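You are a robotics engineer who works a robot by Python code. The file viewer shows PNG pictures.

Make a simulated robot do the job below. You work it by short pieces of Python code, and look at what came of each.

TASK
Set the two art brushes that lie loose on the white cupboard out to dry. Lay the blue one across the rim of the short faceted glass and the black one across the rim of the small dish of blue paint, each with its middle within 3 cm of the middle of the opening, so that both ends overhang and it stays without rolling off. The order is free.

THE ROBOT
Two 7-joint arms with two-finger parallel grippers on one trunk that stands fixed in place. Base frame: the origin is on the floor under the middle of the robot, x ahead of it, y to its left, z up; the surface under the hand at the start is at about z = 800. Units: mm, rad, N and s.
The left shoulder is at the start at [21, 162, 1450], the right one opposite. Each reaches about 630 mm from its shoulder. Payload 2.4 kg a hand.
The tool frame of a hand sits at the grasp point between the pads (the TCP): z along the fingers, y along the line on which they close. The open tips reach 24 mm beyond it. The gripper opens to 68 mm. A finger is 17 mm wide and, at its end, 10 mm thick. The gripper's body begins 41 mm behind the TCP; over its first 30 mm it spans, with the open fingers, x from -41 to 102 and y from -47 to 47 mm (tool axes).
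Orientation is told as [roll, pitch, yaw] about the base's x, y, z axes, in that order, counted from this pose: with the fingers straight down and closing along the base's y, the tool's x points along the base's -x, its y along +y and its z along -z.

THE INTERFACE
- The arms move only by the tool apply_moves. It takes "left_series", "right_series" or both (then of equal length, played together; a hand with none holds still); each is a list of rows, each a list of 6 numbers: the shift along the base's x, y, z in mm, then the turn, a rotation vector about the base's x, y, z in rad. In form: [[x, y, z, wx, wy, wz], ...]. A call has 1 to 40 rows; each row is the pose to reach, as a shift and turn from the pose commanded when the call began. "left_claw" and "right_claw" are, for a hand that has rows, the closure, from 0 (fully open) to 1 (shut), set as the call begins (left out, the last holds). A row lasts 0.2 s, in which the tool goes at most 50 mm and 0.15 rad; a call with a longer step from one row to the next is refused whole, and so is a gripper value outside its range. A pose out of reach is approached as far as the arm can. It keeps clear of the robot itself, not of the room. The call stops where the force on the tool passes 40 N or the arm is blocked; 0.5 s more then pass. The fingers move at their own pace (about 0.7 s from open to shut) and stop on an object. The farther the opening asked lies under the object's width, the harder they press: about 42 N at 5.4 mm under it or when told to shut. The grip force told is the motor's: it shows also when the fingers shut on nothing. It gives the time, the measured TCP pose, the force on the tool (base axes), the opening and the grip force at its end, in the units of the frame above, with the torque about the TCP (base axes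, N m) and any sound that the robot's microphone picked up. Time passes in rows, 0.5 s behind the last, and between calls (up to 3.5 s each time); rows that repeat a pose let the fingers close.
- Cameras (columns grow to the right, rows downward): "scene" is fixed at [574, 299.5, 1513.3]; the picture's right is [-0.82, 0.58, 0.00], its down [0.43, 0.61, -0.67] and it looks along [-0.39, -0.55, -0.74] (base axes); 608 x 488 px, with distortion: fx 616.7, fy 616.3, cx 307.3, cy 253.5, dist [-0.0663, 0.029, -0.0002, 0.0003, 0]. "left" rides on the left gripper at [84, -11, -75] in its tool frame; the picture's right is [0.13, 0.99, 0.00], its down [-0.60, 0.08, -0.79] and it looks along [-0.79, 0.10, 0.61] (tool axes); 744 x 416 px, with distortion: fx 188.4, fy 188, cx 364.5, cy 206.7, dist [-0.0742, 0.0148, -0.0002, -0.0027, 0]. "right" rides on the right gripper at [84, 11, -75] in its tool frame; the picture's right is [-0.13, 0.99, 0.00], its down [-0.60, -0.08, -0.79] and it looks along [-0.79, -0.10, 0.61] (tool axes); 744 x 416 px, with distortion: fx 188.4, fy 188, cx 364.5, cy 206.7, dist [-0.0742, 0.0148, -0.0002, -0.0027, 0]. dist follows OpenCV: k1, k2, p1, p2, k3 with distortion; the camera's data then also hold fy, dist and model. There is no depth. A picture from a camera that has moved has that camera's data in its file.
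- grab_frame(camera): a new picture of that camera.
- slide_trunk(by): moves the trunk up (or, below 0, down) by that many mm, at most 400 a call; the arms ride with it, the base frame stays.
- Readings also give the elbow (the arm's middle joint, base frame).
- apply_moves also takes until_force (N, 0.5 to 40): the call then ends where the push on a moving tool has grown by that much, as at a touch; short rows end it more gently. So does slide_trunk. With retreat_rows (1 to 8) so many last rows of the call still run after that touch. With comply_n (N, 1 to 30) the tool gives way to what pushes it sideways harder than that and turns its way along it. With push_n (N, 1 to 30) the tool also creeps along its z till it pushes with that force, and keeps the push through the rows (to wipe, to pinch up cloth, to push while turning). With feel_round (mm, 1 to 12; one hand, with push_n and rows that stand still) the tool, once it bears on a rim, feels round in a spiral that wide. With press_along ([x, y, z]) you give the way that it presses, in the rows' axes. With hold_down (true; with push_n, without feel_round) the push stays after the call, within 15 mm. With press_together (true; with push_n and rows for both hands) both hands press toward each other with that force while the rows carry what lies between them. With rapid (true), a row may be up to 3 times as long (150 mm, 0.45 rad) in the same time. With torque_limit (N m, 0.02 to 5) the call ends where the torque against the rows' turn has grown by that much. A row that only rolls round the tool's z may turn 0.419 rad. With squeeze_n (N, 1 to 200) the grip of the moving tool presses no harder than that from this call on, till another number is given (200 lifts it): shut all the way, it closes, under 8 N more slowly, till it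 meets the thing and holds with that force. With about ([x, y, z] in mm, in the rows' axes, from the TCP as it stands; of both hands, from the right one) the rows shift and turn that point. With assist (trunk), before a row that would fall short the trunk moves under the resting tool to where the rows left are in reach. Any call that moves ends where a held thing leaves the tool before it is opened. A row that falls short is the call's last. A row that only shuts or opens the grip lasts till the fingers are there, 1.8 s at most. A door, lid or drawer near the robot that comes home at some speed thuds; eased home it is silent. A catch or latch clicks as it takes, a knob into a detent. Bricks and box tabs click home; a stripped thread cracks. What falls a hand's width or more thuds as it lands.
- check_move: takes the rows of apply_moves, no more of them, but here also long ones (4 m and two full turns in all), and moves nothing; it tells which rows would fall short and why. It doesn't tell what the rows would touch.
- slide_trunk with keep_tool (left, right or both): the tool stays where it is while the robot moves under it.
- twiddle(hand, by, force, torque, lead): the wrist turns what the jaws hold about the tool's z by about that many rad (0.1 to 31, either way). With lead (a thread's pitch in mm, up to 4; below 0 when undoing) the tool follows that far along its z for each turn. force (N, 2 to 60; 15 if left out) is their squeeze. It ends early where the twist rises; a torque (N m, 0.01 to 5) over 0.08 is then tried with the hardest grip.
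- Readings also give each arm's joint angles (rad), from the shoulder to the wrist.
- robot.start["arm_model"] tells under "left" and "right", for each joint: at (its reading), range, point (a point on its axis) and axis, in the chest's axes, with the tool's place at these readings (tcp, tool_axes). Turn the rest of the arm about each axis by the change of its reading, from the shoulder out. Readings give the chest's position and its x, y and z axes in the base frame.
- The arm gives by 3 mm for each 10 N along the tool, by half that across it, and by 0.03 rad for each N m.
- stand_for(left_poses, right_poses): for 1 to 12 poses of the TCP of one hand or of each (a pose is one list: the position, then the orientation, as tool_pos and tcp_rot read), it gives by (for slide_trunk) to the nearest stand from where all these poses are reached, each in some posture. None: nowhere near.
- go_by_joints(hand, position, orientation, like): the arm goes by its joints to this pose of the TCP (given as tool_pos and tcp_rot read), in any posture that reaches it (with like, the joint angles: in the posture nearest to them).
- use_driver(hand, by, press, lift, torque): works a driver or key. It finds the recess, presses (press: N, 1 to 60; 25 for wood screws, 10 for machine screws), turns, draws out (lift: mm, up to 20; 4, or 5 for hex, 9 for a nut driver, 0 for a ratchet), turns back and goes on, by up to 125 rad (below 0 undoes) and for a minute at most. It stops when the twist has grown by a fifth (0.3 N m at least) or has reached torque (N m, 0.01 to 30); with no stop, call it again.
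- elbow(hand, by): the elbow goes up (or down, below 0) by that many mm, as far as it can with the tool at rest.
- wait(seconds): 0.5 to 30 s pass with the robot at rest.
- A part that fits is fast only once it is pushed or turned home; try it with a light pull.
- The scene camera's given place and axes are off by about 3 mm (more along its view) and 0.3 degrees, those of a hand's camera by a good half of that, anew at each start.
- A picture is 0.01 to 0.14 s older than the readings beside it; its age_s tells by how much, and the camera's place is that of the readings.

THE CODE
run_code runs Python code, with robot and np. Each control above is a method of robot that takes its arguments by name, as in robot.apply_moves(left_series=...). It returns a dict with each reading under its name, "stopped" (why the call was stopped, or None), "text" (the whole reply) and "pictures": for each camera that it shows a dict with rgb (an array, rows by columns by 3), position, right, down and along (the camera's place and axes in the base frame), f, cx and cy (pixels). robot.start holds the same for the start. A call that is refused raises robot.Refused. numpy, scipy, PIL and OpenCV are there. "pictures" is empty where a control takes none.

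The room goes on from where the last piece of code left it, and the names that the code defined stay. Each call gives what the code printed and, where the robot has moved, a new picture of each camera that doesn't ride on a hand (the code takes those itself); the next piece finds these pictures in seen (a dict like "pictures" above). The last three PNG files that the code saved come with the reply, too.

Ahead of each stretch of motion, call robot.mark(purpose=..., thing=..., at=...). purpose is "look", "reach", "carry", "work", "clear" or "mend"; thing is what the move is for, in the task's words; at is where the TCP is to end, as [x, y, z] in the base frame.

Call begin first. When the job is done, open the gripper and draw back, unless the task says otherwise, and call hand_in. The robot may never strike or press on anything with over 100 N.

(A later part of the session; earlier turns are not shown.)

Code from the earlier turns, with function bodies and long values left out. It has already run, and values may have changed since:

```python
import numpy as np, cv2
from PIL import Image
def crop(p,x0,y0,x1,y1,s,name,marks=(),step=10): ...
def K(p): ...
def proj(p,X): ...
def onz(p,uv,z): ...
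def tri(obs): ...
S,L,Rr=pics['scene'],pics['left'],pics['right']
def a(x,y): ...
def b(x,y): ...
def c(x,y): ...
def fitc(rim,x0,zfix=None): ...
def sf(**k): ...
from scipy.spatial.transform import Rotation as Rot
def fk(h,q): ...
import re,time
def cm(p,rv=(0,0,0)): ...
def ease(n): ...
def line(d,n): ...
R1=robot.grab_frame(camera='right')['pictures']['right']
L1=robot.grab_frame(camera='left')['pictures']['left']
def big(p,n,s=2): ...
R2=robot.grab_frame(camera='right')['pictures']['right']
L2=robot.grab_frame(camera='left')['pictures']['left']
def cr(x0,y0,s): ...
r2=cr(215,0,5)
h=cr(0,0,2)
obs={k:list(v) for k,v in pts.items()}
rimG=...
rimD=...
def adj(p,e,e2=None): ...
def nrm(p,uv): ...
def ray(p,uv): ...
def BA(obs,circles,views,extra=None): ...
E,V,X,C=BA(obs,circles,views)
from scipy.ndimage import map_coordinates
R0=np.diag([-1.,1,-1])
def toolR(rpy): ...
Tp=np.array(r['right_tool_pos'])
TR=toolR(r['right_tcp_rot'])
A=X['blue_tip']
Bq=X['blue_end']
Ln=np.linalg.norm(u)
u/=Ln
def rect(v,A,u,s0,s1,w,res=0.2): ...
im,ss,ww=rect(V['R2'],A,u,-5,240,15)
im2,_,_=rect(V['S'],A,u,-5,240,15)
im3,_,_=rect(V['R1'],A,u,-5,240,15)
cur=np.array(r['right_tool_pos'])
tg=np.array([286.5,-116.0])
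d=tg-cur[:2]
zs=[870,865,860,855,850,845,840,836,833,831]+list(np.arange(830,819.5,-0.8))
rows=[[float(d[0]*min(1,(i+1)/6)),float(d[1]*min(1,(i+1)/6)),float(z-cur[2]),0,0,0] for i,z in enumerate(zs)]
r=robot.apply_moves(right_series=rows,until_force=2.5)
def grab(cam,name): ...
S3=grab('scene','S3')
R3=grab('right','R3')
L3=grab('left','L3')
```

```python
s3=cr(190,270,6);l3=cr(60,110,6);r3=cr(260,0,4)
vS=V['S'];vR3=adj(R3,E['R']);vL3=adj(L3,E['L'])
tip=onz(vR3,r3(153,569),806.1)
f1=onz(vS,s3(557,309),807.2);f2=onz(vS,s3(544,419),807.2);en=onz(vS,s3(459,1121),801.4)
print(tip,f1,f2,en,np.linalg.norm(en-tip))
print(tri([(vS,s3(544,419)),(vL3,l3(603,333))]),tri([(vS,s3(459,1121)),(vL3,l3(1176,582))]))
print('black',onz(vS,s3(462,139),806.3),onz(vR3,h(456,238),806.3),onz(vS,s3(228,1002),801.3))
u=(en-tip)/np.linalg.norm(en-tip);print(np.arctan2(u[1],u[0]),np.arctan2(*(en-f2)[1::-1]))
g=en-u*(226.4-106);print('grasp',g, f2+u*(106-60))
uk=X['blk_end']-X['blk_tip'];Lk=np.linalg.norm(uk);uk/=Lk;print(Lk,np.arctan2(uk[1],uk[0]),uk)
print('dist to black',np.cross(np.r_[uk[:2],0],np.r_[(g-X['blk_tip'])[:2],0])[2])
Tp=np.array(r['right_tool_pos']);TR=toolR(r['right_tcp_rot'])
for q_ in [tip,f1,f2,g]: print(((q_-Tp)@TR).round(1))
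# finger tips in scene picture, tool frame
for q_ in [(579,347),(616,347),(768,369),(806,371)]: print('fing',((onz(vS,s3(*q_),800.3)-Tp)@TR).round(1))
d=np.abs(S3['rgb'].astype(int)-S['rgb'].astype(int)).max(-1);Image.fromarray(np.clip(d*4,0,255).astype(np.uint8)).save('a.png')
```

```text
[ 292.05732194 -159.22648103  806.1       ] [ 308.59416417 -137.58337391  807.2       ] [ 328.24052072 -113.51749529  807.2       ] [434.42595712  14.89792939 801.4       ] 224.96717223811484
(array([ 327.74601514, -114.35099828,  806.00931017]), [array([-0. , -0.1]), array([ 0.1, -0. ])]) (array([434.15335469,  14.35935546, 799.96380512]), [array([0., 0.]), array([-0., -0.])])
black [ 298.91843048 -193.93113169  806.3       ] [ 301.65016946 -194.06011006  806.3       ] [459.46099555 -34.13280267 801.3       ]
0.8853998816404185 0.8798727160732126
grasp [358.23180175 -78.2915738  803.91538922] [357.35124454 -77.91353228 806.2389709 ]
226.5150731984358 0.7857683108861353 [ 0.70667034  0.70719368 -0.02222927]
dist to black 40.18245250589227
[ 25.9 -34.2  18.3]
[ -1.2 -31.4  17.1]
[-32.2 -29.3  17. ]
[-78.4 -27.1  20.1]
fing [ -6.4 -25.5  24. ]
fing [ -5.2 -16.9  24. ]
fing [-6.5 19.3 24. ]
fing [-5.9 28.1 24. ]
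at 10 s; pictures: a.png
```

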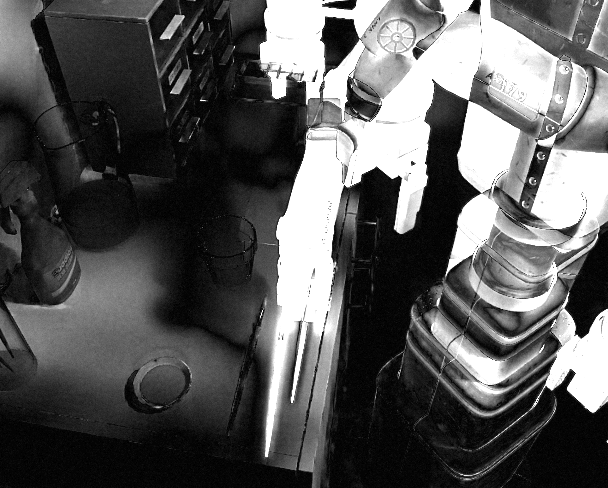

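```python
from scipy.interpolate import CubicSpline
def bez(ctrl,n):
    ctrl=np.array(ctrl,float);out=[]
    for t in ease(n):
        c_=ctrl.copy()
        while len(c_)>1: c_=c_[:-1]*(1-t)+c_[1:]*t
        out.append([float(v) for v in c_[0]])
    return out
cur=np.array(r['right_tool_pos'])
d=np.array([358.3,-78.9,846])-cur;dy=0.882-0.818
rows=bez([[0]*6,[-3,3,42,0,0,0],[d[0],d[1],50,0,-.004,dy],[d[0],d[1],d[2],0,-.004,dy]],10)
print(np.round(rows,1)[:,:3])
print(robot.check_move(right_series=rows+[[d[0],d[1],0,0,0,dy]])['text'])
robot.mark(purpose='mend',thing='blue brush',at=[358,-79,825])
r=robot.apply_moves(right_series=rows,right_claw=0.57)
print(r['text'])
S4=grab('scene','S4');R4=grab('right','R4')
crop(S4,190,270,350,470,5,'a.png');crop(R4,200,0,460,260,4,'b.png')
```

```text
[[-0.1  0.3  3. ]
 [ 1.2  1.7 11.1]
 [ 6.9  5.3 21.6]
 [18.9 11.8 31.3]
 [35.6 20.1 37.2]
 [52.5 28.2 38.1]
 [65.  34.1 34.6]
 [71.4 37.1 28.8]
 [73.3 37.9 23.7]
 [73.4 38.  21.7]]
every row is in reach
t: 12.9
left_tool_pos: [177.9, 222.4, 974.1]
left_tcp_rot: [-0.004, 0.014, 0.001]
left_ft_force: [-0.4, 0.0, -0.3]
left_torque: [0.03, 0.02, 0.03]
left_width: 67.8
left_gripper_force: 0.0
left_joint angles: [0.08, 1.414, -0.628, 2.52, 1.004, -1.382, 1.059]
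left_elbow: [49.6, 395.7, 1195.5]
right_tool_pos: [360.7, -79.0, 845.4]
right_tcp_rot: [-0.005, 0.001, 0.884]
right_ft_force: [-0.1, 0.4, 0.4]
right_torque: [0.02, 0.03, -0.01]
right_width: 29.2
right_gripper_force: 0.1
right_joint angles: [0.621, 0.236, -0.867, 1.19, 0.572, -1.454, -0.234]
right_elbow: [172.9, -196.0, 1059.1]
right joints allow a turn about the tool's z of: [3.665, -2.967]
trunk travel left (down, up): [-462.0, 388.0]
chest position: [13.7, 1.1, 1249.1]
chest axes: [[0.999, 0.0, -0.0439], [0.0, 1.0, -0.0012], [0.0439, 0.0012, 0.999]]
at 13 s; pictures: scene, a.png, b.png
```

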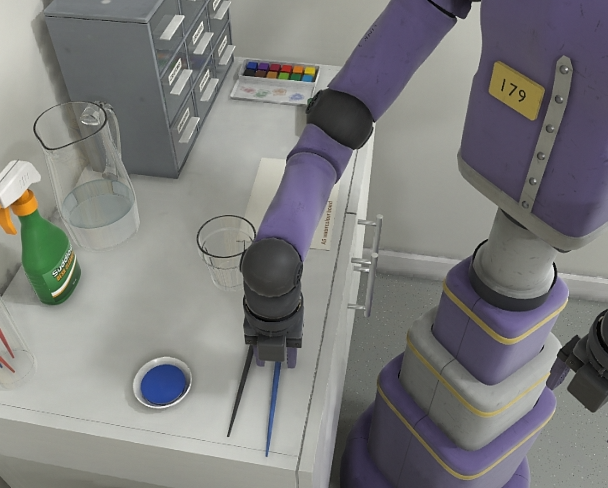

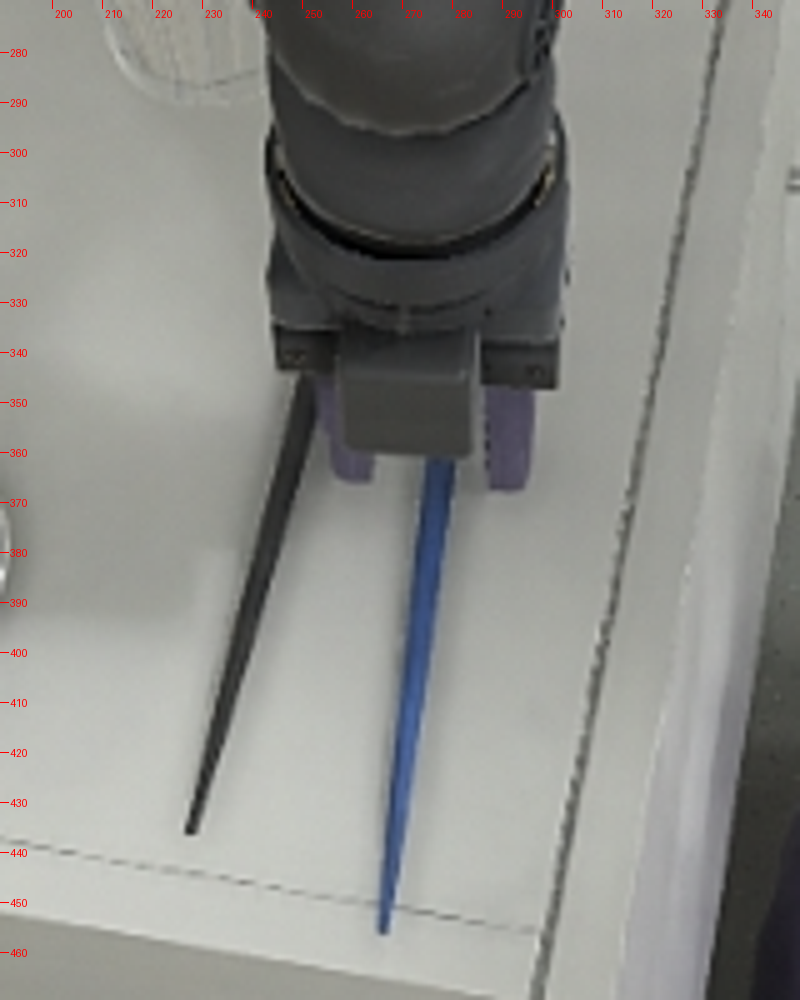

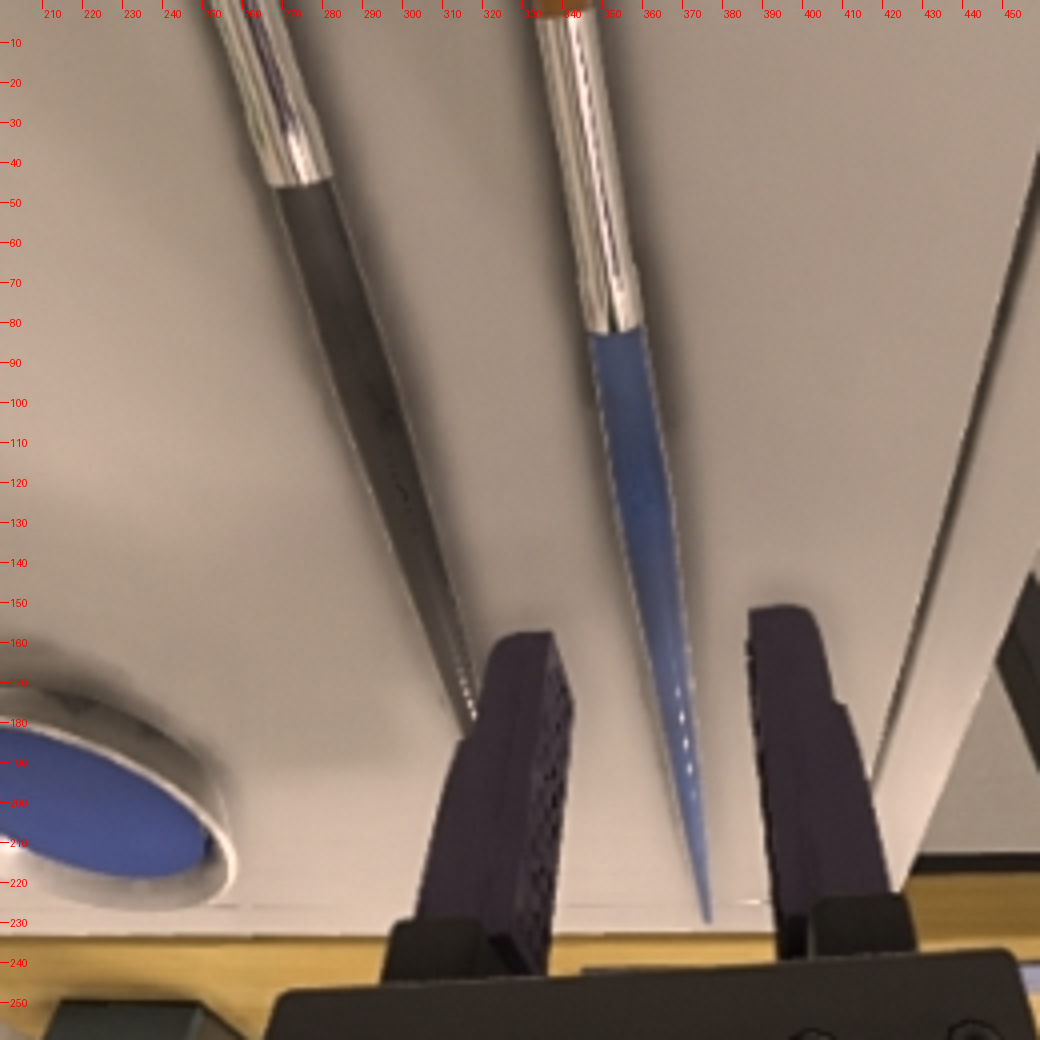

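```python
r4=cr(200,0,4);vR4=adj(R4,E['R'])
Tp=np.array(r['right_tool_pos']);TR=toolR(r['right_tcp_rot'])
loc=[((onz(vR4,r4(*q_),z)-Tp)@TR) for q_,z in [((565,14),807.2),((615,332),807.2),((708,923),801.4)]]
print(np.round(loc,1))
lat=np.interp(0,[loc[2][0],loc[1][0]],[loc[2][1],loc[1][1]])-0.7
print('lat',lat)
d=TR[:,1]*lat*0.7;d[2]=825.3-Tp[2]
robot.mark(purpose='reach',thing='blue brush',at=[float(v) for v in (Tp+d).round()])
rows=line(list(d)+[0,0,0],8)
r=robot.apply_moves(right_series=rows,until_force=3)
def show(r):
    print({k:r[k] for k in r if k.startswith('right_') or k in('stopped','t','chest position')})
    print([l for l in r['text'].split('\n') if not re.match(r'(left_|right_|chest|trunk|t:)',l)])
show(r)
R5=grab('right','R5');crop(R5,260,0,460,260,4,'b.png')
L5=grab('left','L5');crop(L5,110,130,270,240,7,'a.png')
```

```text
[[  78.     3.3   38.3]
 [  46.7    3.    38.2]
 [-120.5    2.2   43.9]]
lat 2.0814010142298427
{'stopped': None, 't': 14.8, 'right_tool_pos': [357.3, -76.3, 824.7], 'right_tcp_rot': [-0.004, -0.001, 0.883], 'right_ft_force': [-0.7, 1.2, 0.0], 'right_torque': [-0.03, 0.03, 0.01], 'right_width': 29.2, 'right_gripper_force': 0.0, 'right_joint angles': [0.614, 0.197, -0.88, 1.077, 0.555, -1.367, -0.26], 'right_elbow': [173.1, -191.1, 1056.8], 'chest position': [13.7, 1.2, 1249.1]}
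["right joints allow a turn about the tool's z of: [3.665, -2.967]"]
at 15 s; pictures: scene, b.png, a.png
```

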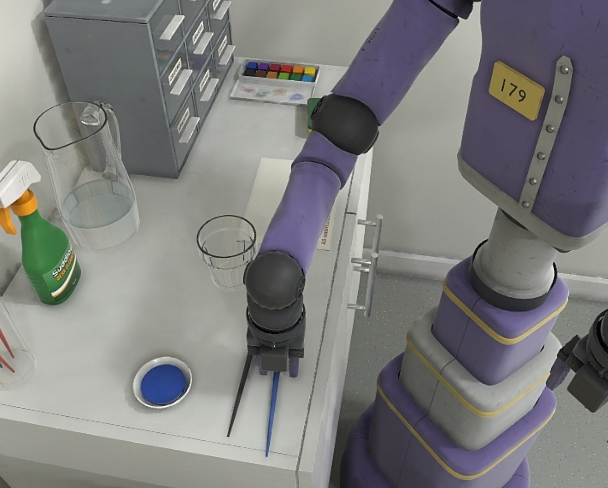

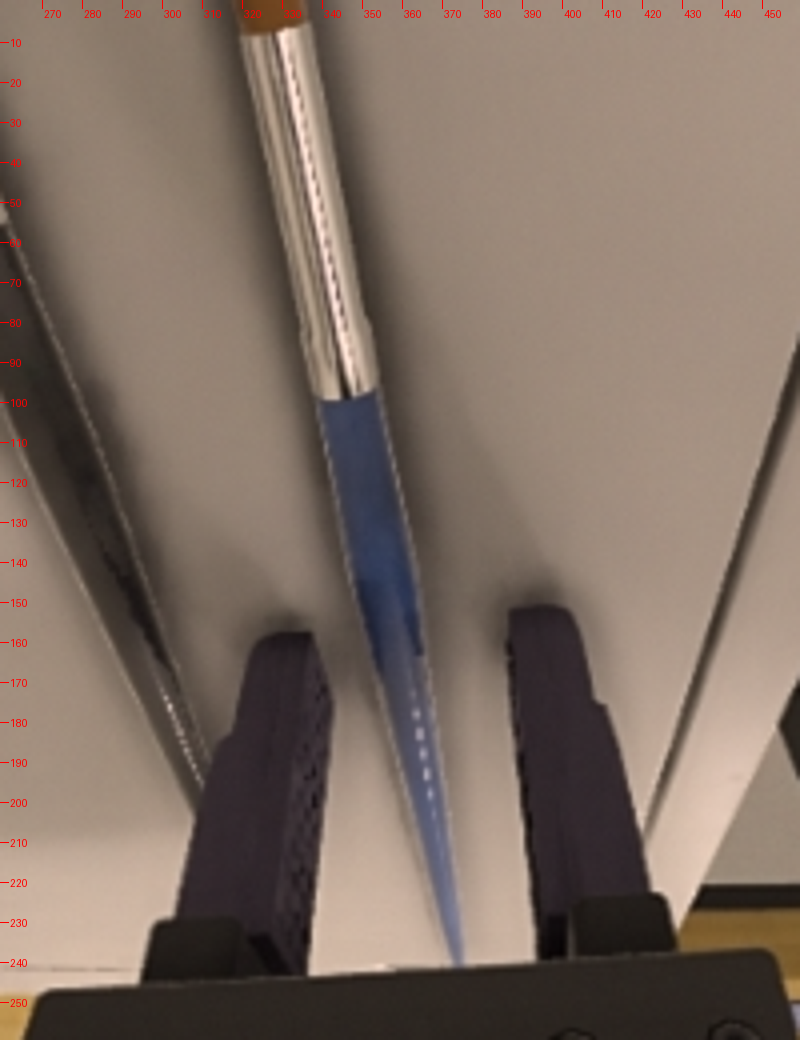

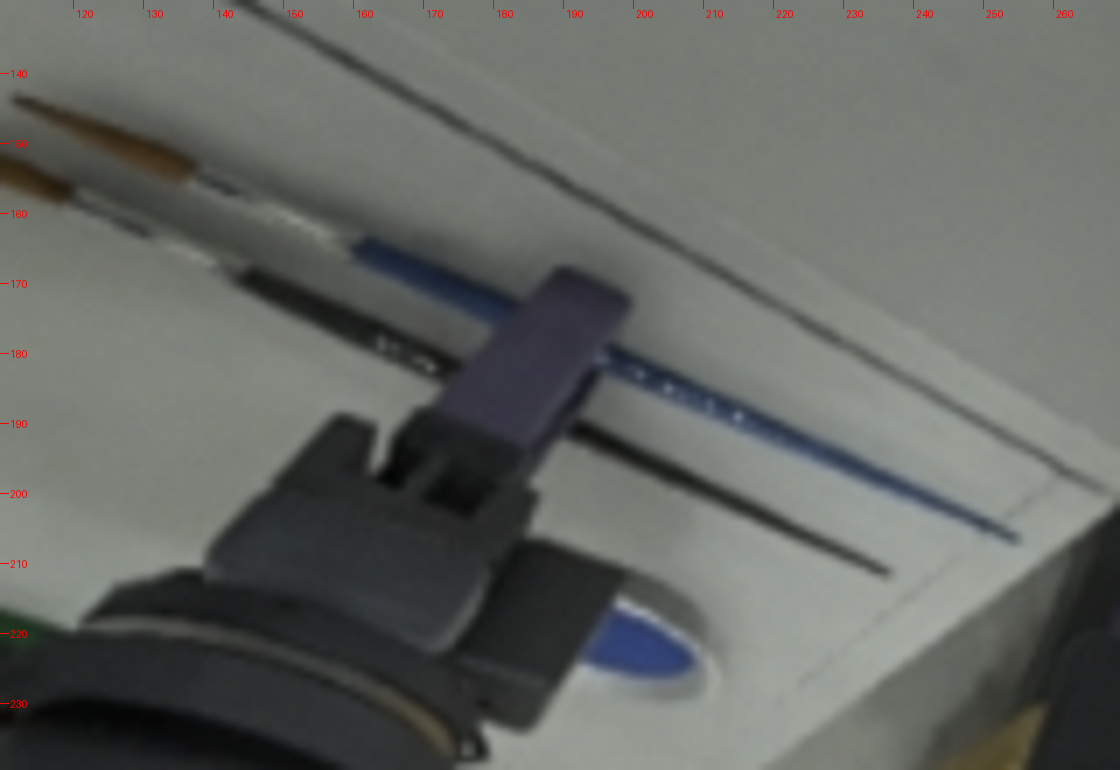

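```python
r=robot.apply_moves(right_series=[[0]*6],right_claw=1.0,squeeze_n=10)
show(r)
R6=grab('right','R6');crop(R6,260,0,460,260,4,'b.png')
L6=grab('left','L6');crop(L6,110,130,270,240,7,'a.png')
```

```text
{'stopped': None, 't': 16.6, 'right_tool_pos': [357.7, -77.9, 826.3], 'right_tcp_rot': [-0.006, 0.003, 0.884], 'right_ft_force': [-0.8, -0.8, 0.0], 'right_mean force': [0.07, -0.18, 0.01], 'right_torque': [0.01, 0.03, 0.0], 'right_width': 7.9, 'right_gripper_force': 7.7, 'right_joint angles': [0.616, 0.197, -0.878, 1.075, 0.559, -1.37, -0.262], 'right_elbow': [175.1, -187.7, 1056.6], 'chest position': [13.7, 1.2, 1249.1]}
["right joints allow a turn about the tool's z of: [3.665, -2.967]"]
at 17 s; pictures: scene, b.png, a.png
```

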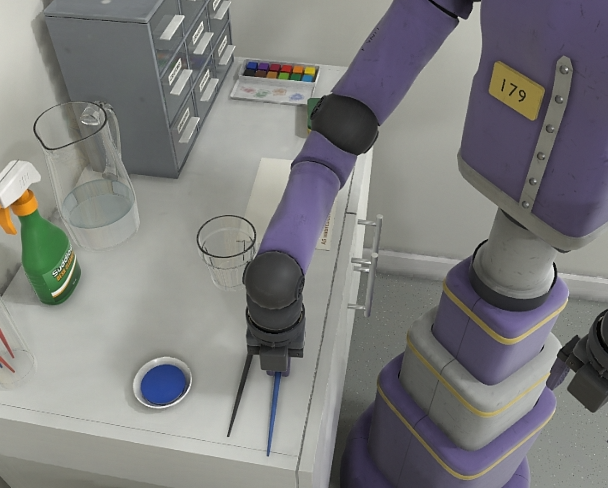

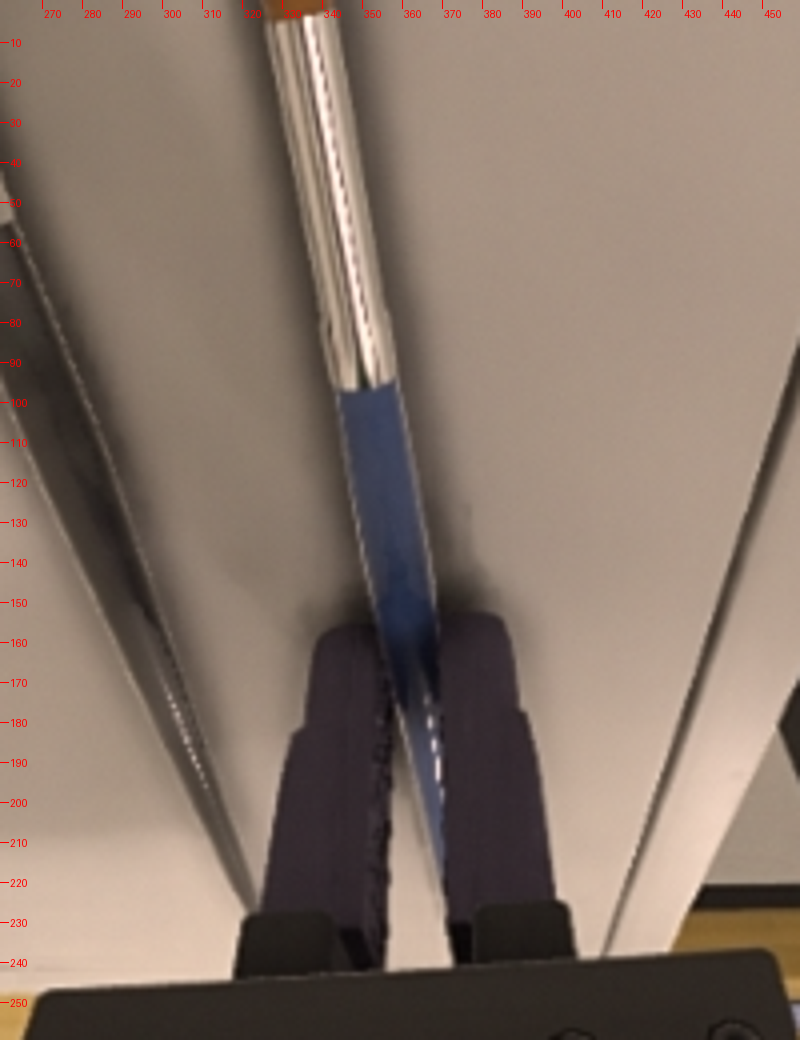

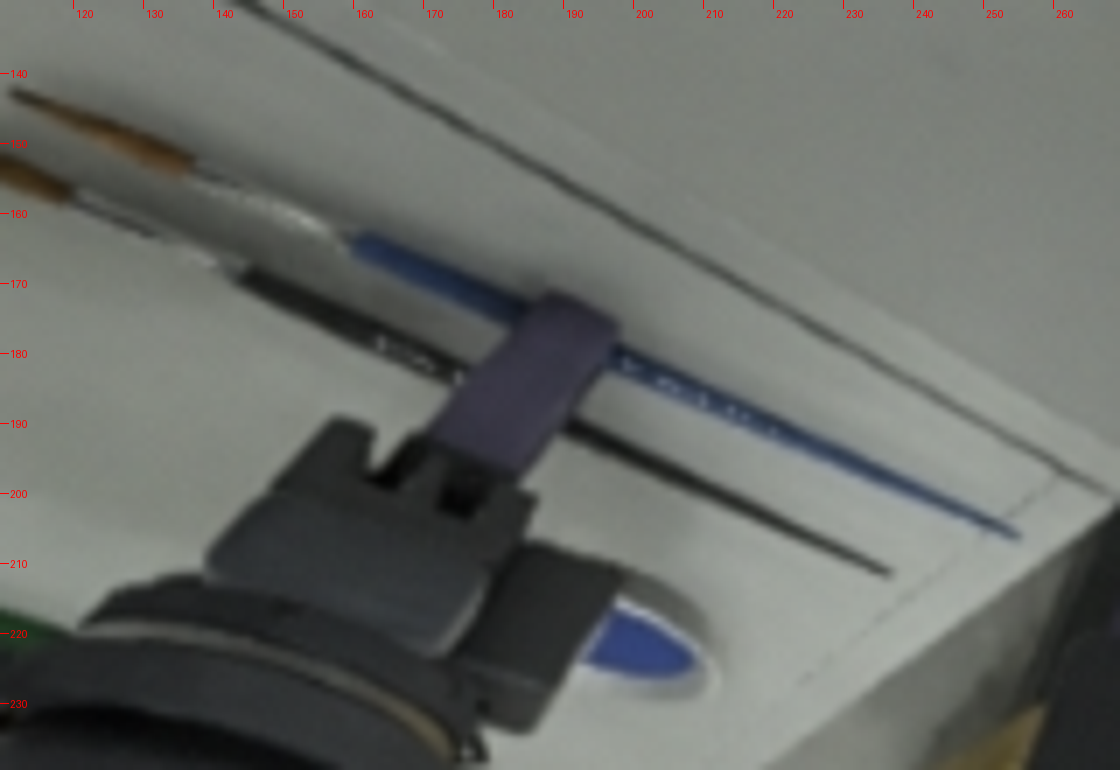

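```python
Tp=np.array(r['right_tool_pos']);Rc=Rot.from_euler('xyz',r['right_tcp_rot'])
yawG=0.15
Rt=Rot.from_euler('xyz',[0,-0.010,yawG])
w=(Rt*Rc.inv()).as_rotvec()
G=C['glass'];tgt=np.array([G[0],G[1]-0.7,932]);d=tgt-Tp
z3=[0,0,0]
rows=bez([[0]*6,[0,0,110]+z3,[0,0,160]+list(w*.3),[d[0],d[1],150]+list(w),list(d)+list(w)],20)
mn=1e9
for row in rows:
    Rk=(Rot.from_rotvec(row[3:])*Rc).as_matrix();c_=Tp+row[:3]
    B_=c_+np.array([[s,0,-22] for s in range(-106,121,4)])@Rk.T
    dr=np.maximum(np.linalg.norm(B_[:,:2]-G[:2],axis=1)-43,0);dz=np.maximum(B_[:,2]-891,0)
    mn=min(mn,np.hypot(dr,dz).min())
t=robot.check_move(right_series=rows)['text'];print(mn,t)
if mn>12 and 'every row' in t:
    robot.mark(purpose='carry',thing='blue brush',at=[322.5,-256,916])
    r=robot.apply_moves(right_series=rows);show(r)
    R7=grab('right','R7');S7=grab('scene','S7');L7=grab('left','L7')
    crop(R7,240,0,490,260,4,'a.png');crop(S7,130,150,320,300,6,'b.png');crop(L7,0,90,220,250,5,'c.png')
```

```text
18.58110699079839 every row is in reach
{'stopped': None, 't': 21.7, 'right_tool_pos': [324.9, -255.5, 931.5], 'right_tcp_rot': [0.003, -0.016, 0.153], 'right_ft_force': [0.1, 0.5, -0.5], 'right_torque': [0.01, 0.04, 0.01], 'right_width': 7.9, 'right_gripper_force': 7.5, 'right_joint angles': [0.422, 0.881, -0.55, 1.733, 0.934, -1.59, 0.318], 'right_elbow': [109.8, -336.3, 1104.4], 'chest position': [13.1, -0.1, 1248.6]}
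["right joints allow a turn about the tool's z of: [4.014, -3.491]"]
at 22 s; pictures: scene, a.png, b.png, c.png
```

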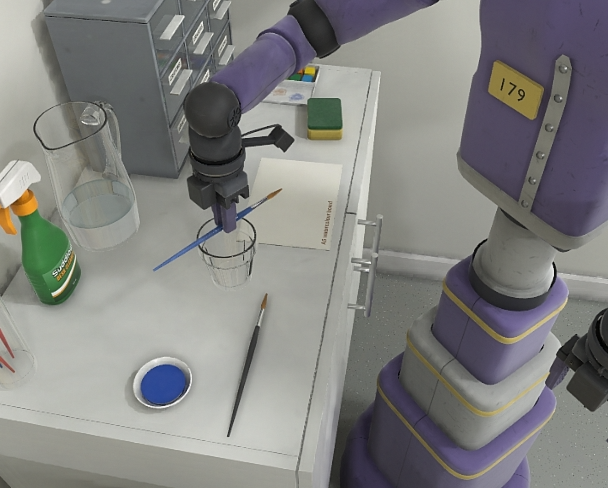

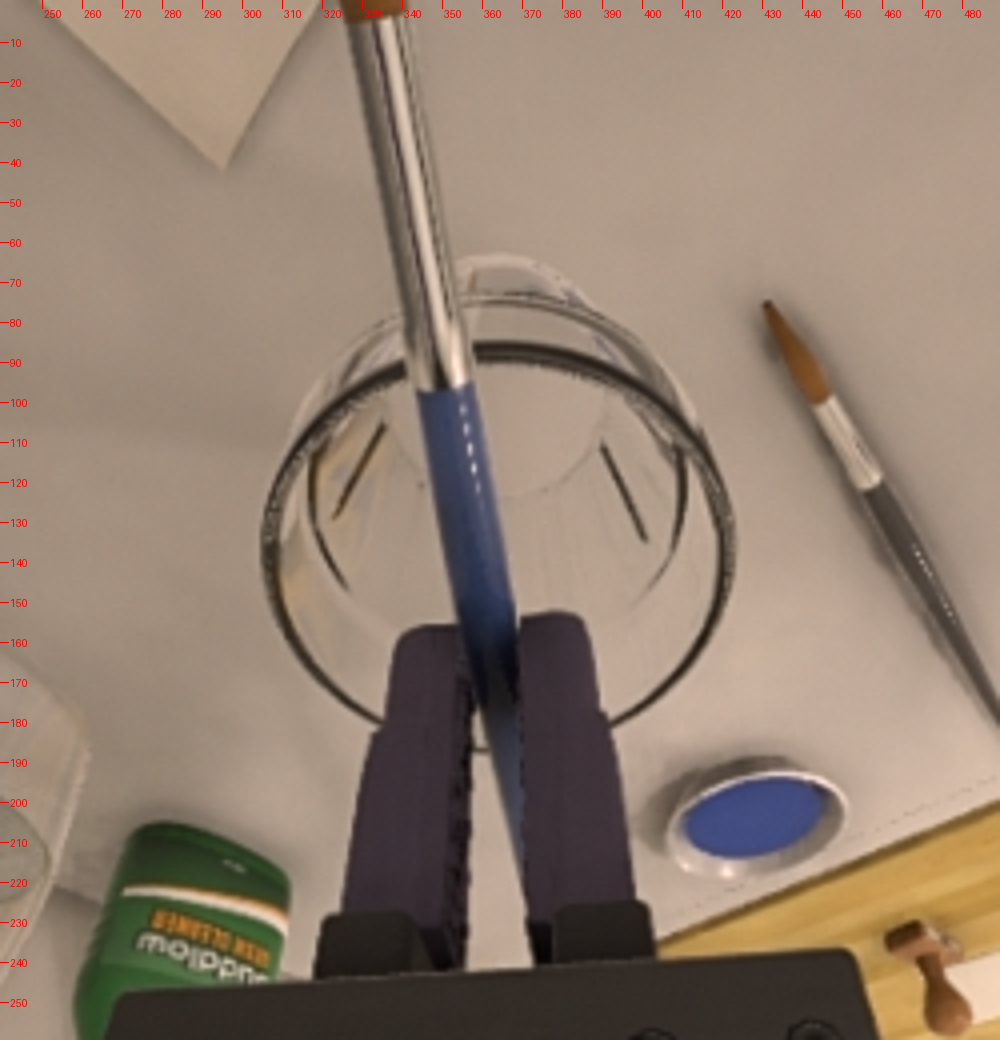

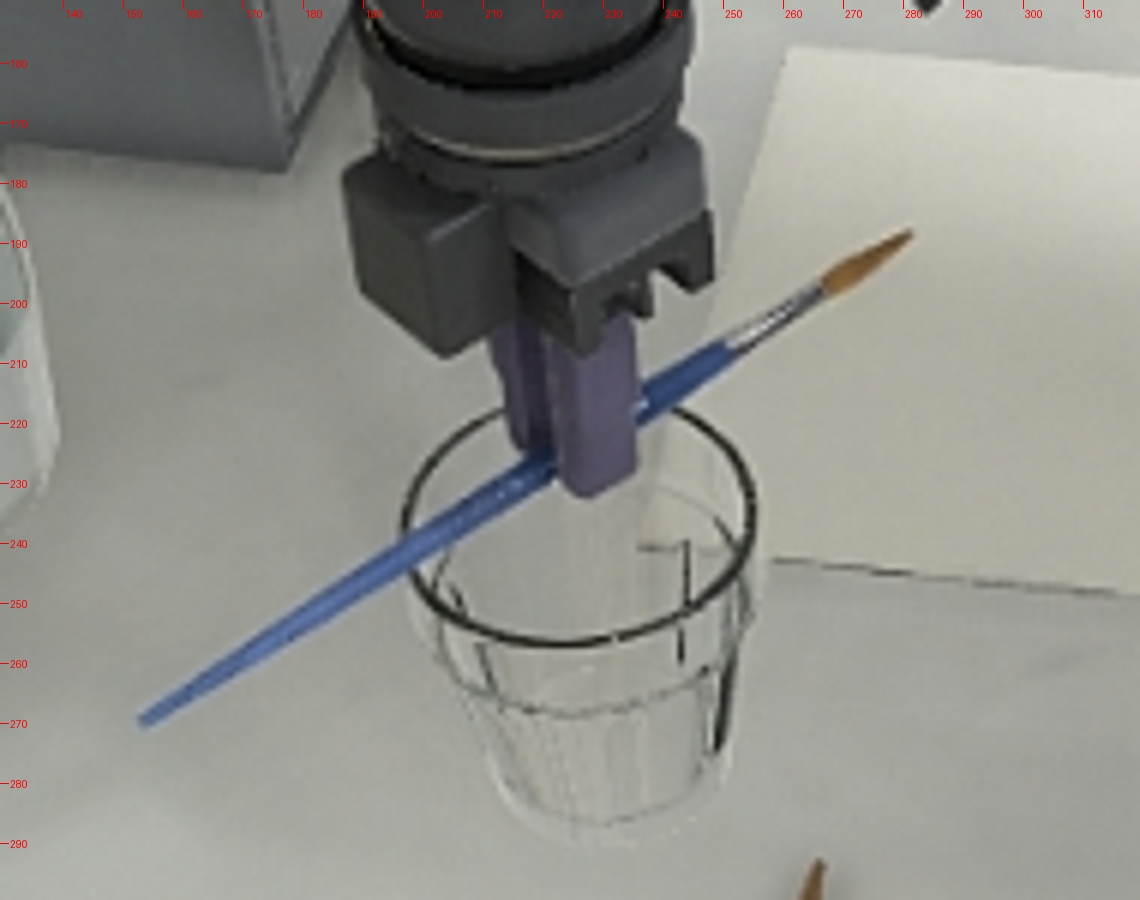

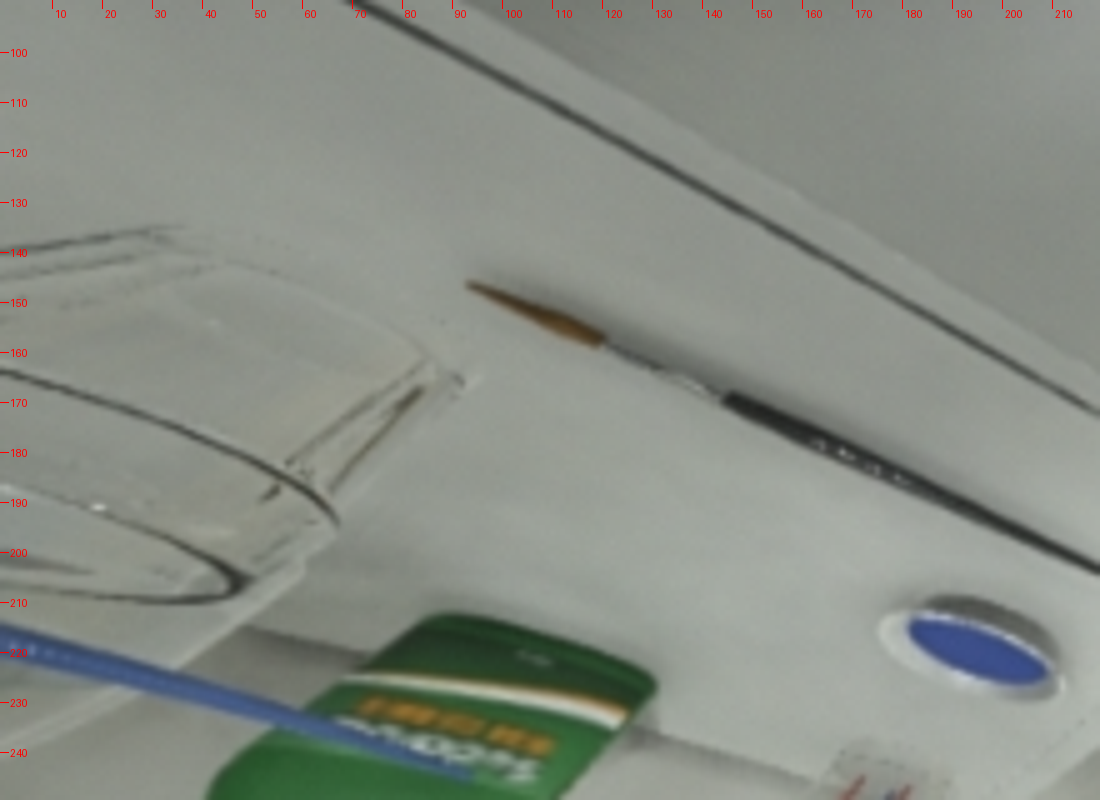

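```python
r7=cr(240,0,4);s7=cr(130,150,6);l7=cr(0,90,5)
rimG2=rimG+[(R7,r7(*q)) for q in [(271,540),(305,437),(380,372),(500,351),(600,372),(680,432),(727,540),(700,632),(620,718),(483,749),(370,718),(295,636)]]
rimD2=rimD+[(R7,r7(*q)) for q in [(667,838),(700,790),(775,767),(849,805),(810,855),(730,878)]]+[(R4,r4(*q)) for q in [(0,722),(100,743),(190,795),(238,865),(200,903),(130,911),(30,892)]]
obs['blk_tip']+=[(R7,r7(767,301)),(L7,l7(466,283))];obs['blk_f1']+=[(R7,r7(822,401))];obs['blk_f2']+=[(R7,r7(872,487)),(R4,r4(301,182))]
obs['paper']+=[(R7,r7(223,170))]
circles={'glass':(rimG2,[324,-256,885,41]),'dish':(rimD2,[493,-143,815,37])}
views=[S,L,L1,L2,Rr,R1,R2,R4,R7,L7]
E,V,X,C=BA(obs,circles,views,extra=lambda E,V,X,C:[(X['blk_end'][2]-801.7)/.5,(X['blue_end'][2]-801.7)/.5])
Tp=np.array(r['right_tool_pos']);TR=toolR(r['right_tcp_rot']);vS=V['S']
for nm,o in dict(f1=[(V['R7'],r7(372,18)),(vS,s7(825,287))],f2=[(V['R7'],r7(445,389)),(vS,s7(729,349))],end=[(V['L7'],l7(476,776)),(vS,s7(139,724))]).items():
    Q,e=tri(o);print(nm,Q.round(1),((Q-Tp)@TR).round(1),e)
print('glass in tool',((C['glass'][:3]-Tp)@TR).round(1))
```

```text
rms 0.8040216993542105 max 3.8118501630925157
S [-9.138e-01 -3.364e-01 -5.207e-01  2.200e-03  7.000e-04 -2.000e-04]
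L [-8.962e-01 -3.968e-01 -9.398e-01 -8.000e-04 -2.200e-03 -9.000e-04]
R [ 1.2477e+00  2.3570e-01  3.4331e+00 -2.9000e-03  5.0000e-04 -7.0000e-04]
blue_tip [ 214.6 -192.9  806.4] [0.8 0.8 1. ]
blue_f1 [ 234.3 -171.3  807.8] [0.8 0.7 0.9]
blue_f2 [ 255.2 -148.7  807.7] [0.8 0.7 0.9]
blue_end [368.6 -27.6 801.7] [0.9 0.8 0.4]
blk_tip [ 299.8 -193.2  807.3] [0.8 0.7 0.7]
blk_f1 [ 320.5 -172.5  807.4] [0.9 0.8 1. ]
blk_f2 [ 342.  -150.4  807.6] [0.9 0.8 0.8]
blk_end [459.7 -33.7 801.7] [1.  0.9 0.4]
paper [ 279.3 -313.9  801.7] [0.9 0.9 1.2]
cc [399.8  61.5 798.2] [0.9 0.9 1. ]
glass [ 323.2 -255.1  889.5   40.8]
dish [ 492.1 -142.   815.6   37.9]
f1 [ 246.4 -267.   912.2] [79.6  0.6 18. ] [array([ 1.2, -2.5]), array([-0.5, -0.1])]
f2 [ 277.  -261.4  913.4] [48.5  1.4 17.3] [array([ 1.7, -2. ]), array([-0.7, -0.3])]
end [ 440.7 -236.3  911. ] [-117.     1.3   22.4] [array([-0.4,  0.1]), array([-0. ,  0.3])]
glass in tool [ 2.3  0.5 42. ]
at 22 s; pictures: none, as the robot has not moved
```

```python
zs=[930,927,924,921.5,920,919]+list(np.arange(918.5,912.9,-0.4))
rows=[[0,0,float(z-Tp[2]),0,0,0] for z in zs]
r=robot.apply_moves(right_series=rows,until_force=1.5);show(r)
R8=grab('right','R8');S8=grab('scene','S8');L8=grab('left','L8')
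crop(R8,240,0,490,260,4,'a.png');crop(S8,130,150,320,300,6,'b.png');crop(L8,0,150,130,250,8,'c.png')
```

```text
{'stopped': "stopped in row 19 (right hand): the force on the tool changed by as much as was asked; the commanded pose now lies on the row's line, as far along as the tool got", 't': 25.9, 'right_tool_pos': [323.5, -254.8, 914.9], 'right_tcp_rot': [0.003, -0.016, 0.153], 'right_ft_force': [0.6, -0.2, 1.1], 'right_torque': [-0.03, 0.0, 0.04], 'right_width': 7.9, 'right_gripper_force': 8.1, 'right_joint angles': [0.405, 0.859, -0.567, 1.682, 0.906, -1.541, 0.297], 'right_elbow': [109.8, -335.7, 1099.0], 'chest position': [13.1, 0.1, 1248.6]}
["right joints allow a turn about the tool's z of: [4.014, -3.491]", "stopped in row 19 (right hand): the force on the tool changed by as much as was asked; the commanded pose now lies on the row's line, as far along as the tool got"]
at 26 s; pictures: scene, a.png, b.png, c.png
```

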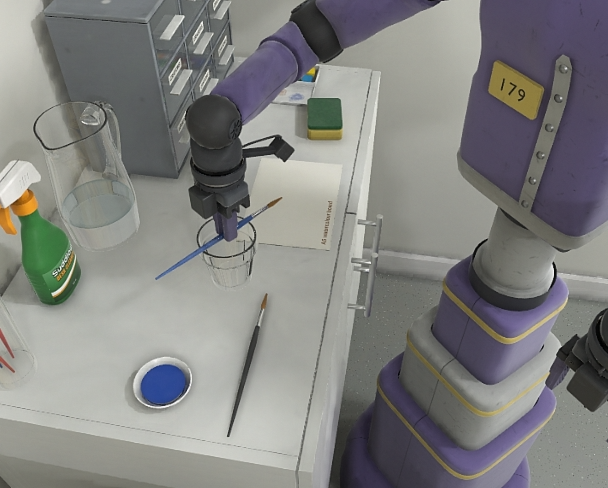

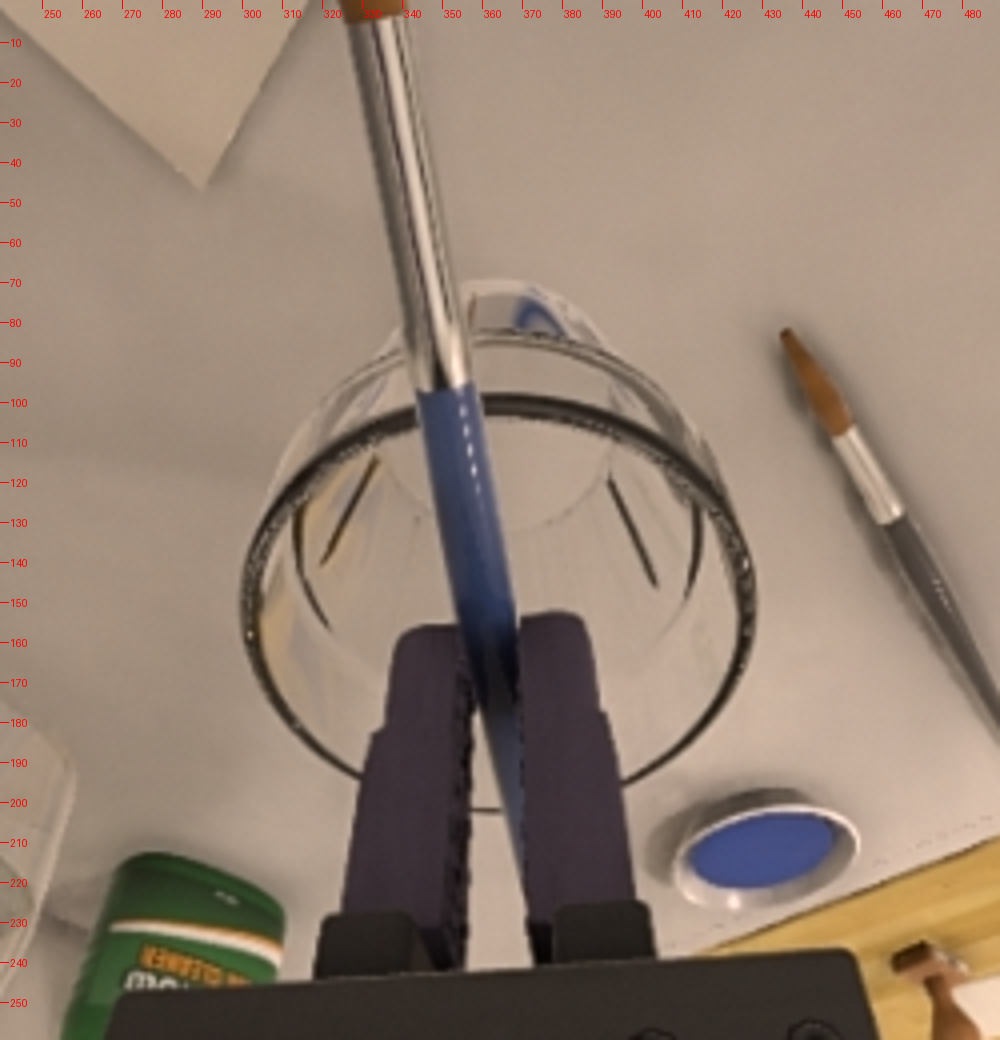

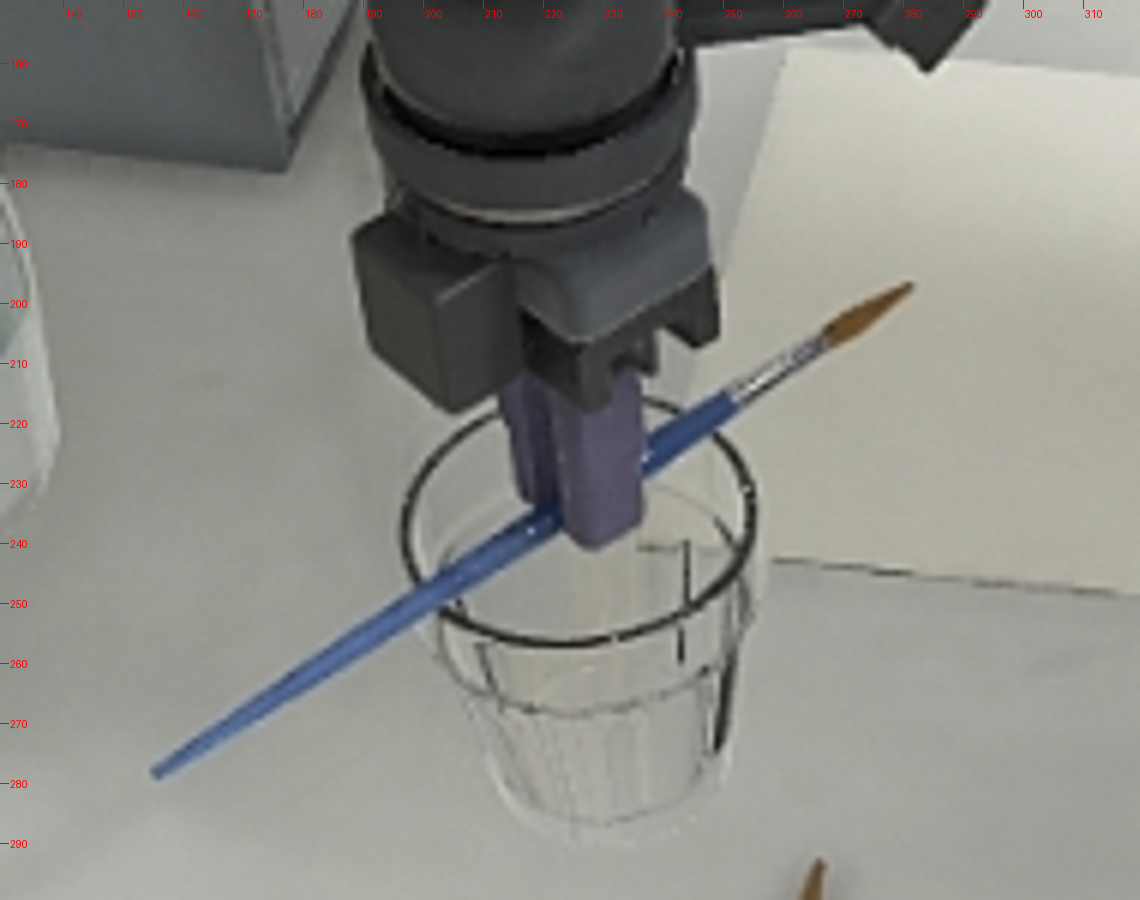

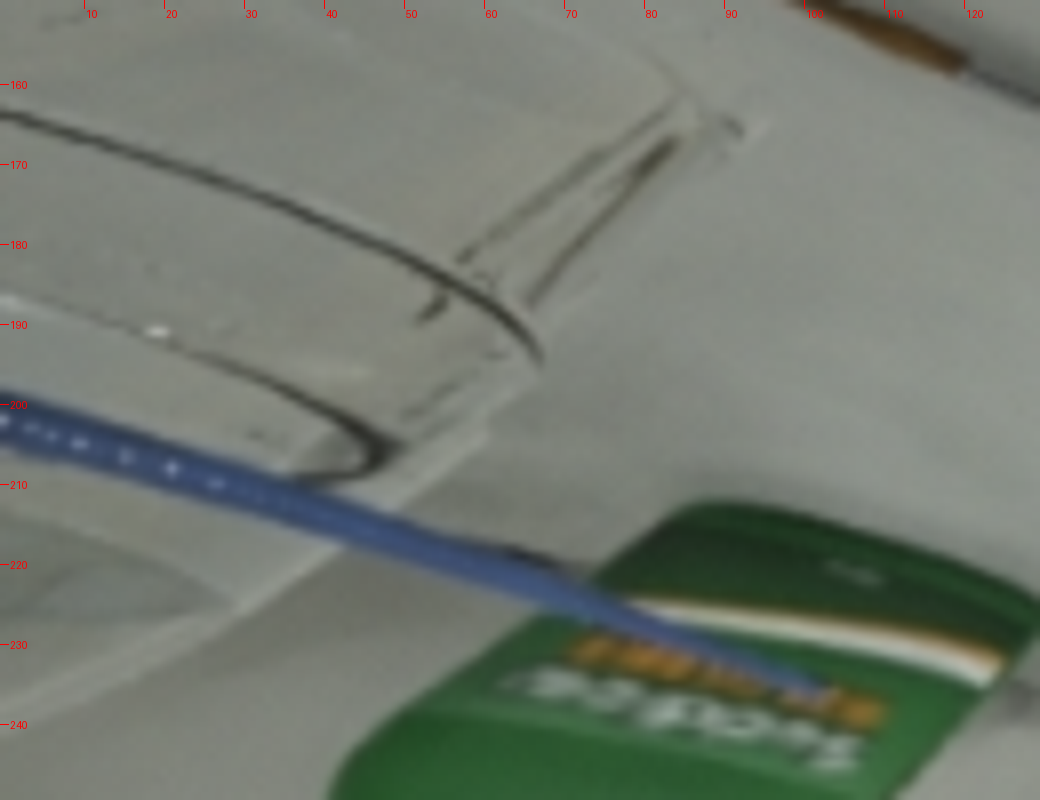

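```python
robot.mark(purpose='clear',thing='blue brush',at=[323.5,-255,915])
r=robot.apply_moves(right_series=[[0]*6],right_claw=0.55);show(r)
R9=grab('right','R9');S9=grab('scene','S9')
crop(R9,240,0,490,260,4,'a.png');crop(S9,130,150,320,300,6,'b.png')
```

```text
{'stopped': None, 't': 26.4, 'right_tool_pos': [323.2, -255.1, 915.2], 'right_tcp_rot': [0.003, -0.016, 0.153], 'right_ft_force': [0.2, 0.0, 0.1], 'right_mean force': [0.05, -0.02, -0.11], 'right_torque': [0.0, -0.01, 0.0], 'right_width': 31.0, 'right_gripper_force': 0.2, 'right_joint angles': [0.405, 0.859, -0.567, 1.684, 0.906, -1.543, 0.297], 'right_elbow': [109.8, -335.7, 1099.0], 'chest position': [13.1, -0.2, 1248.6]}
["right joints allow a turn about the tool's z of: [4.014, -3.491]"]
at 26 s; pictures: scene, a.png, b.png
```

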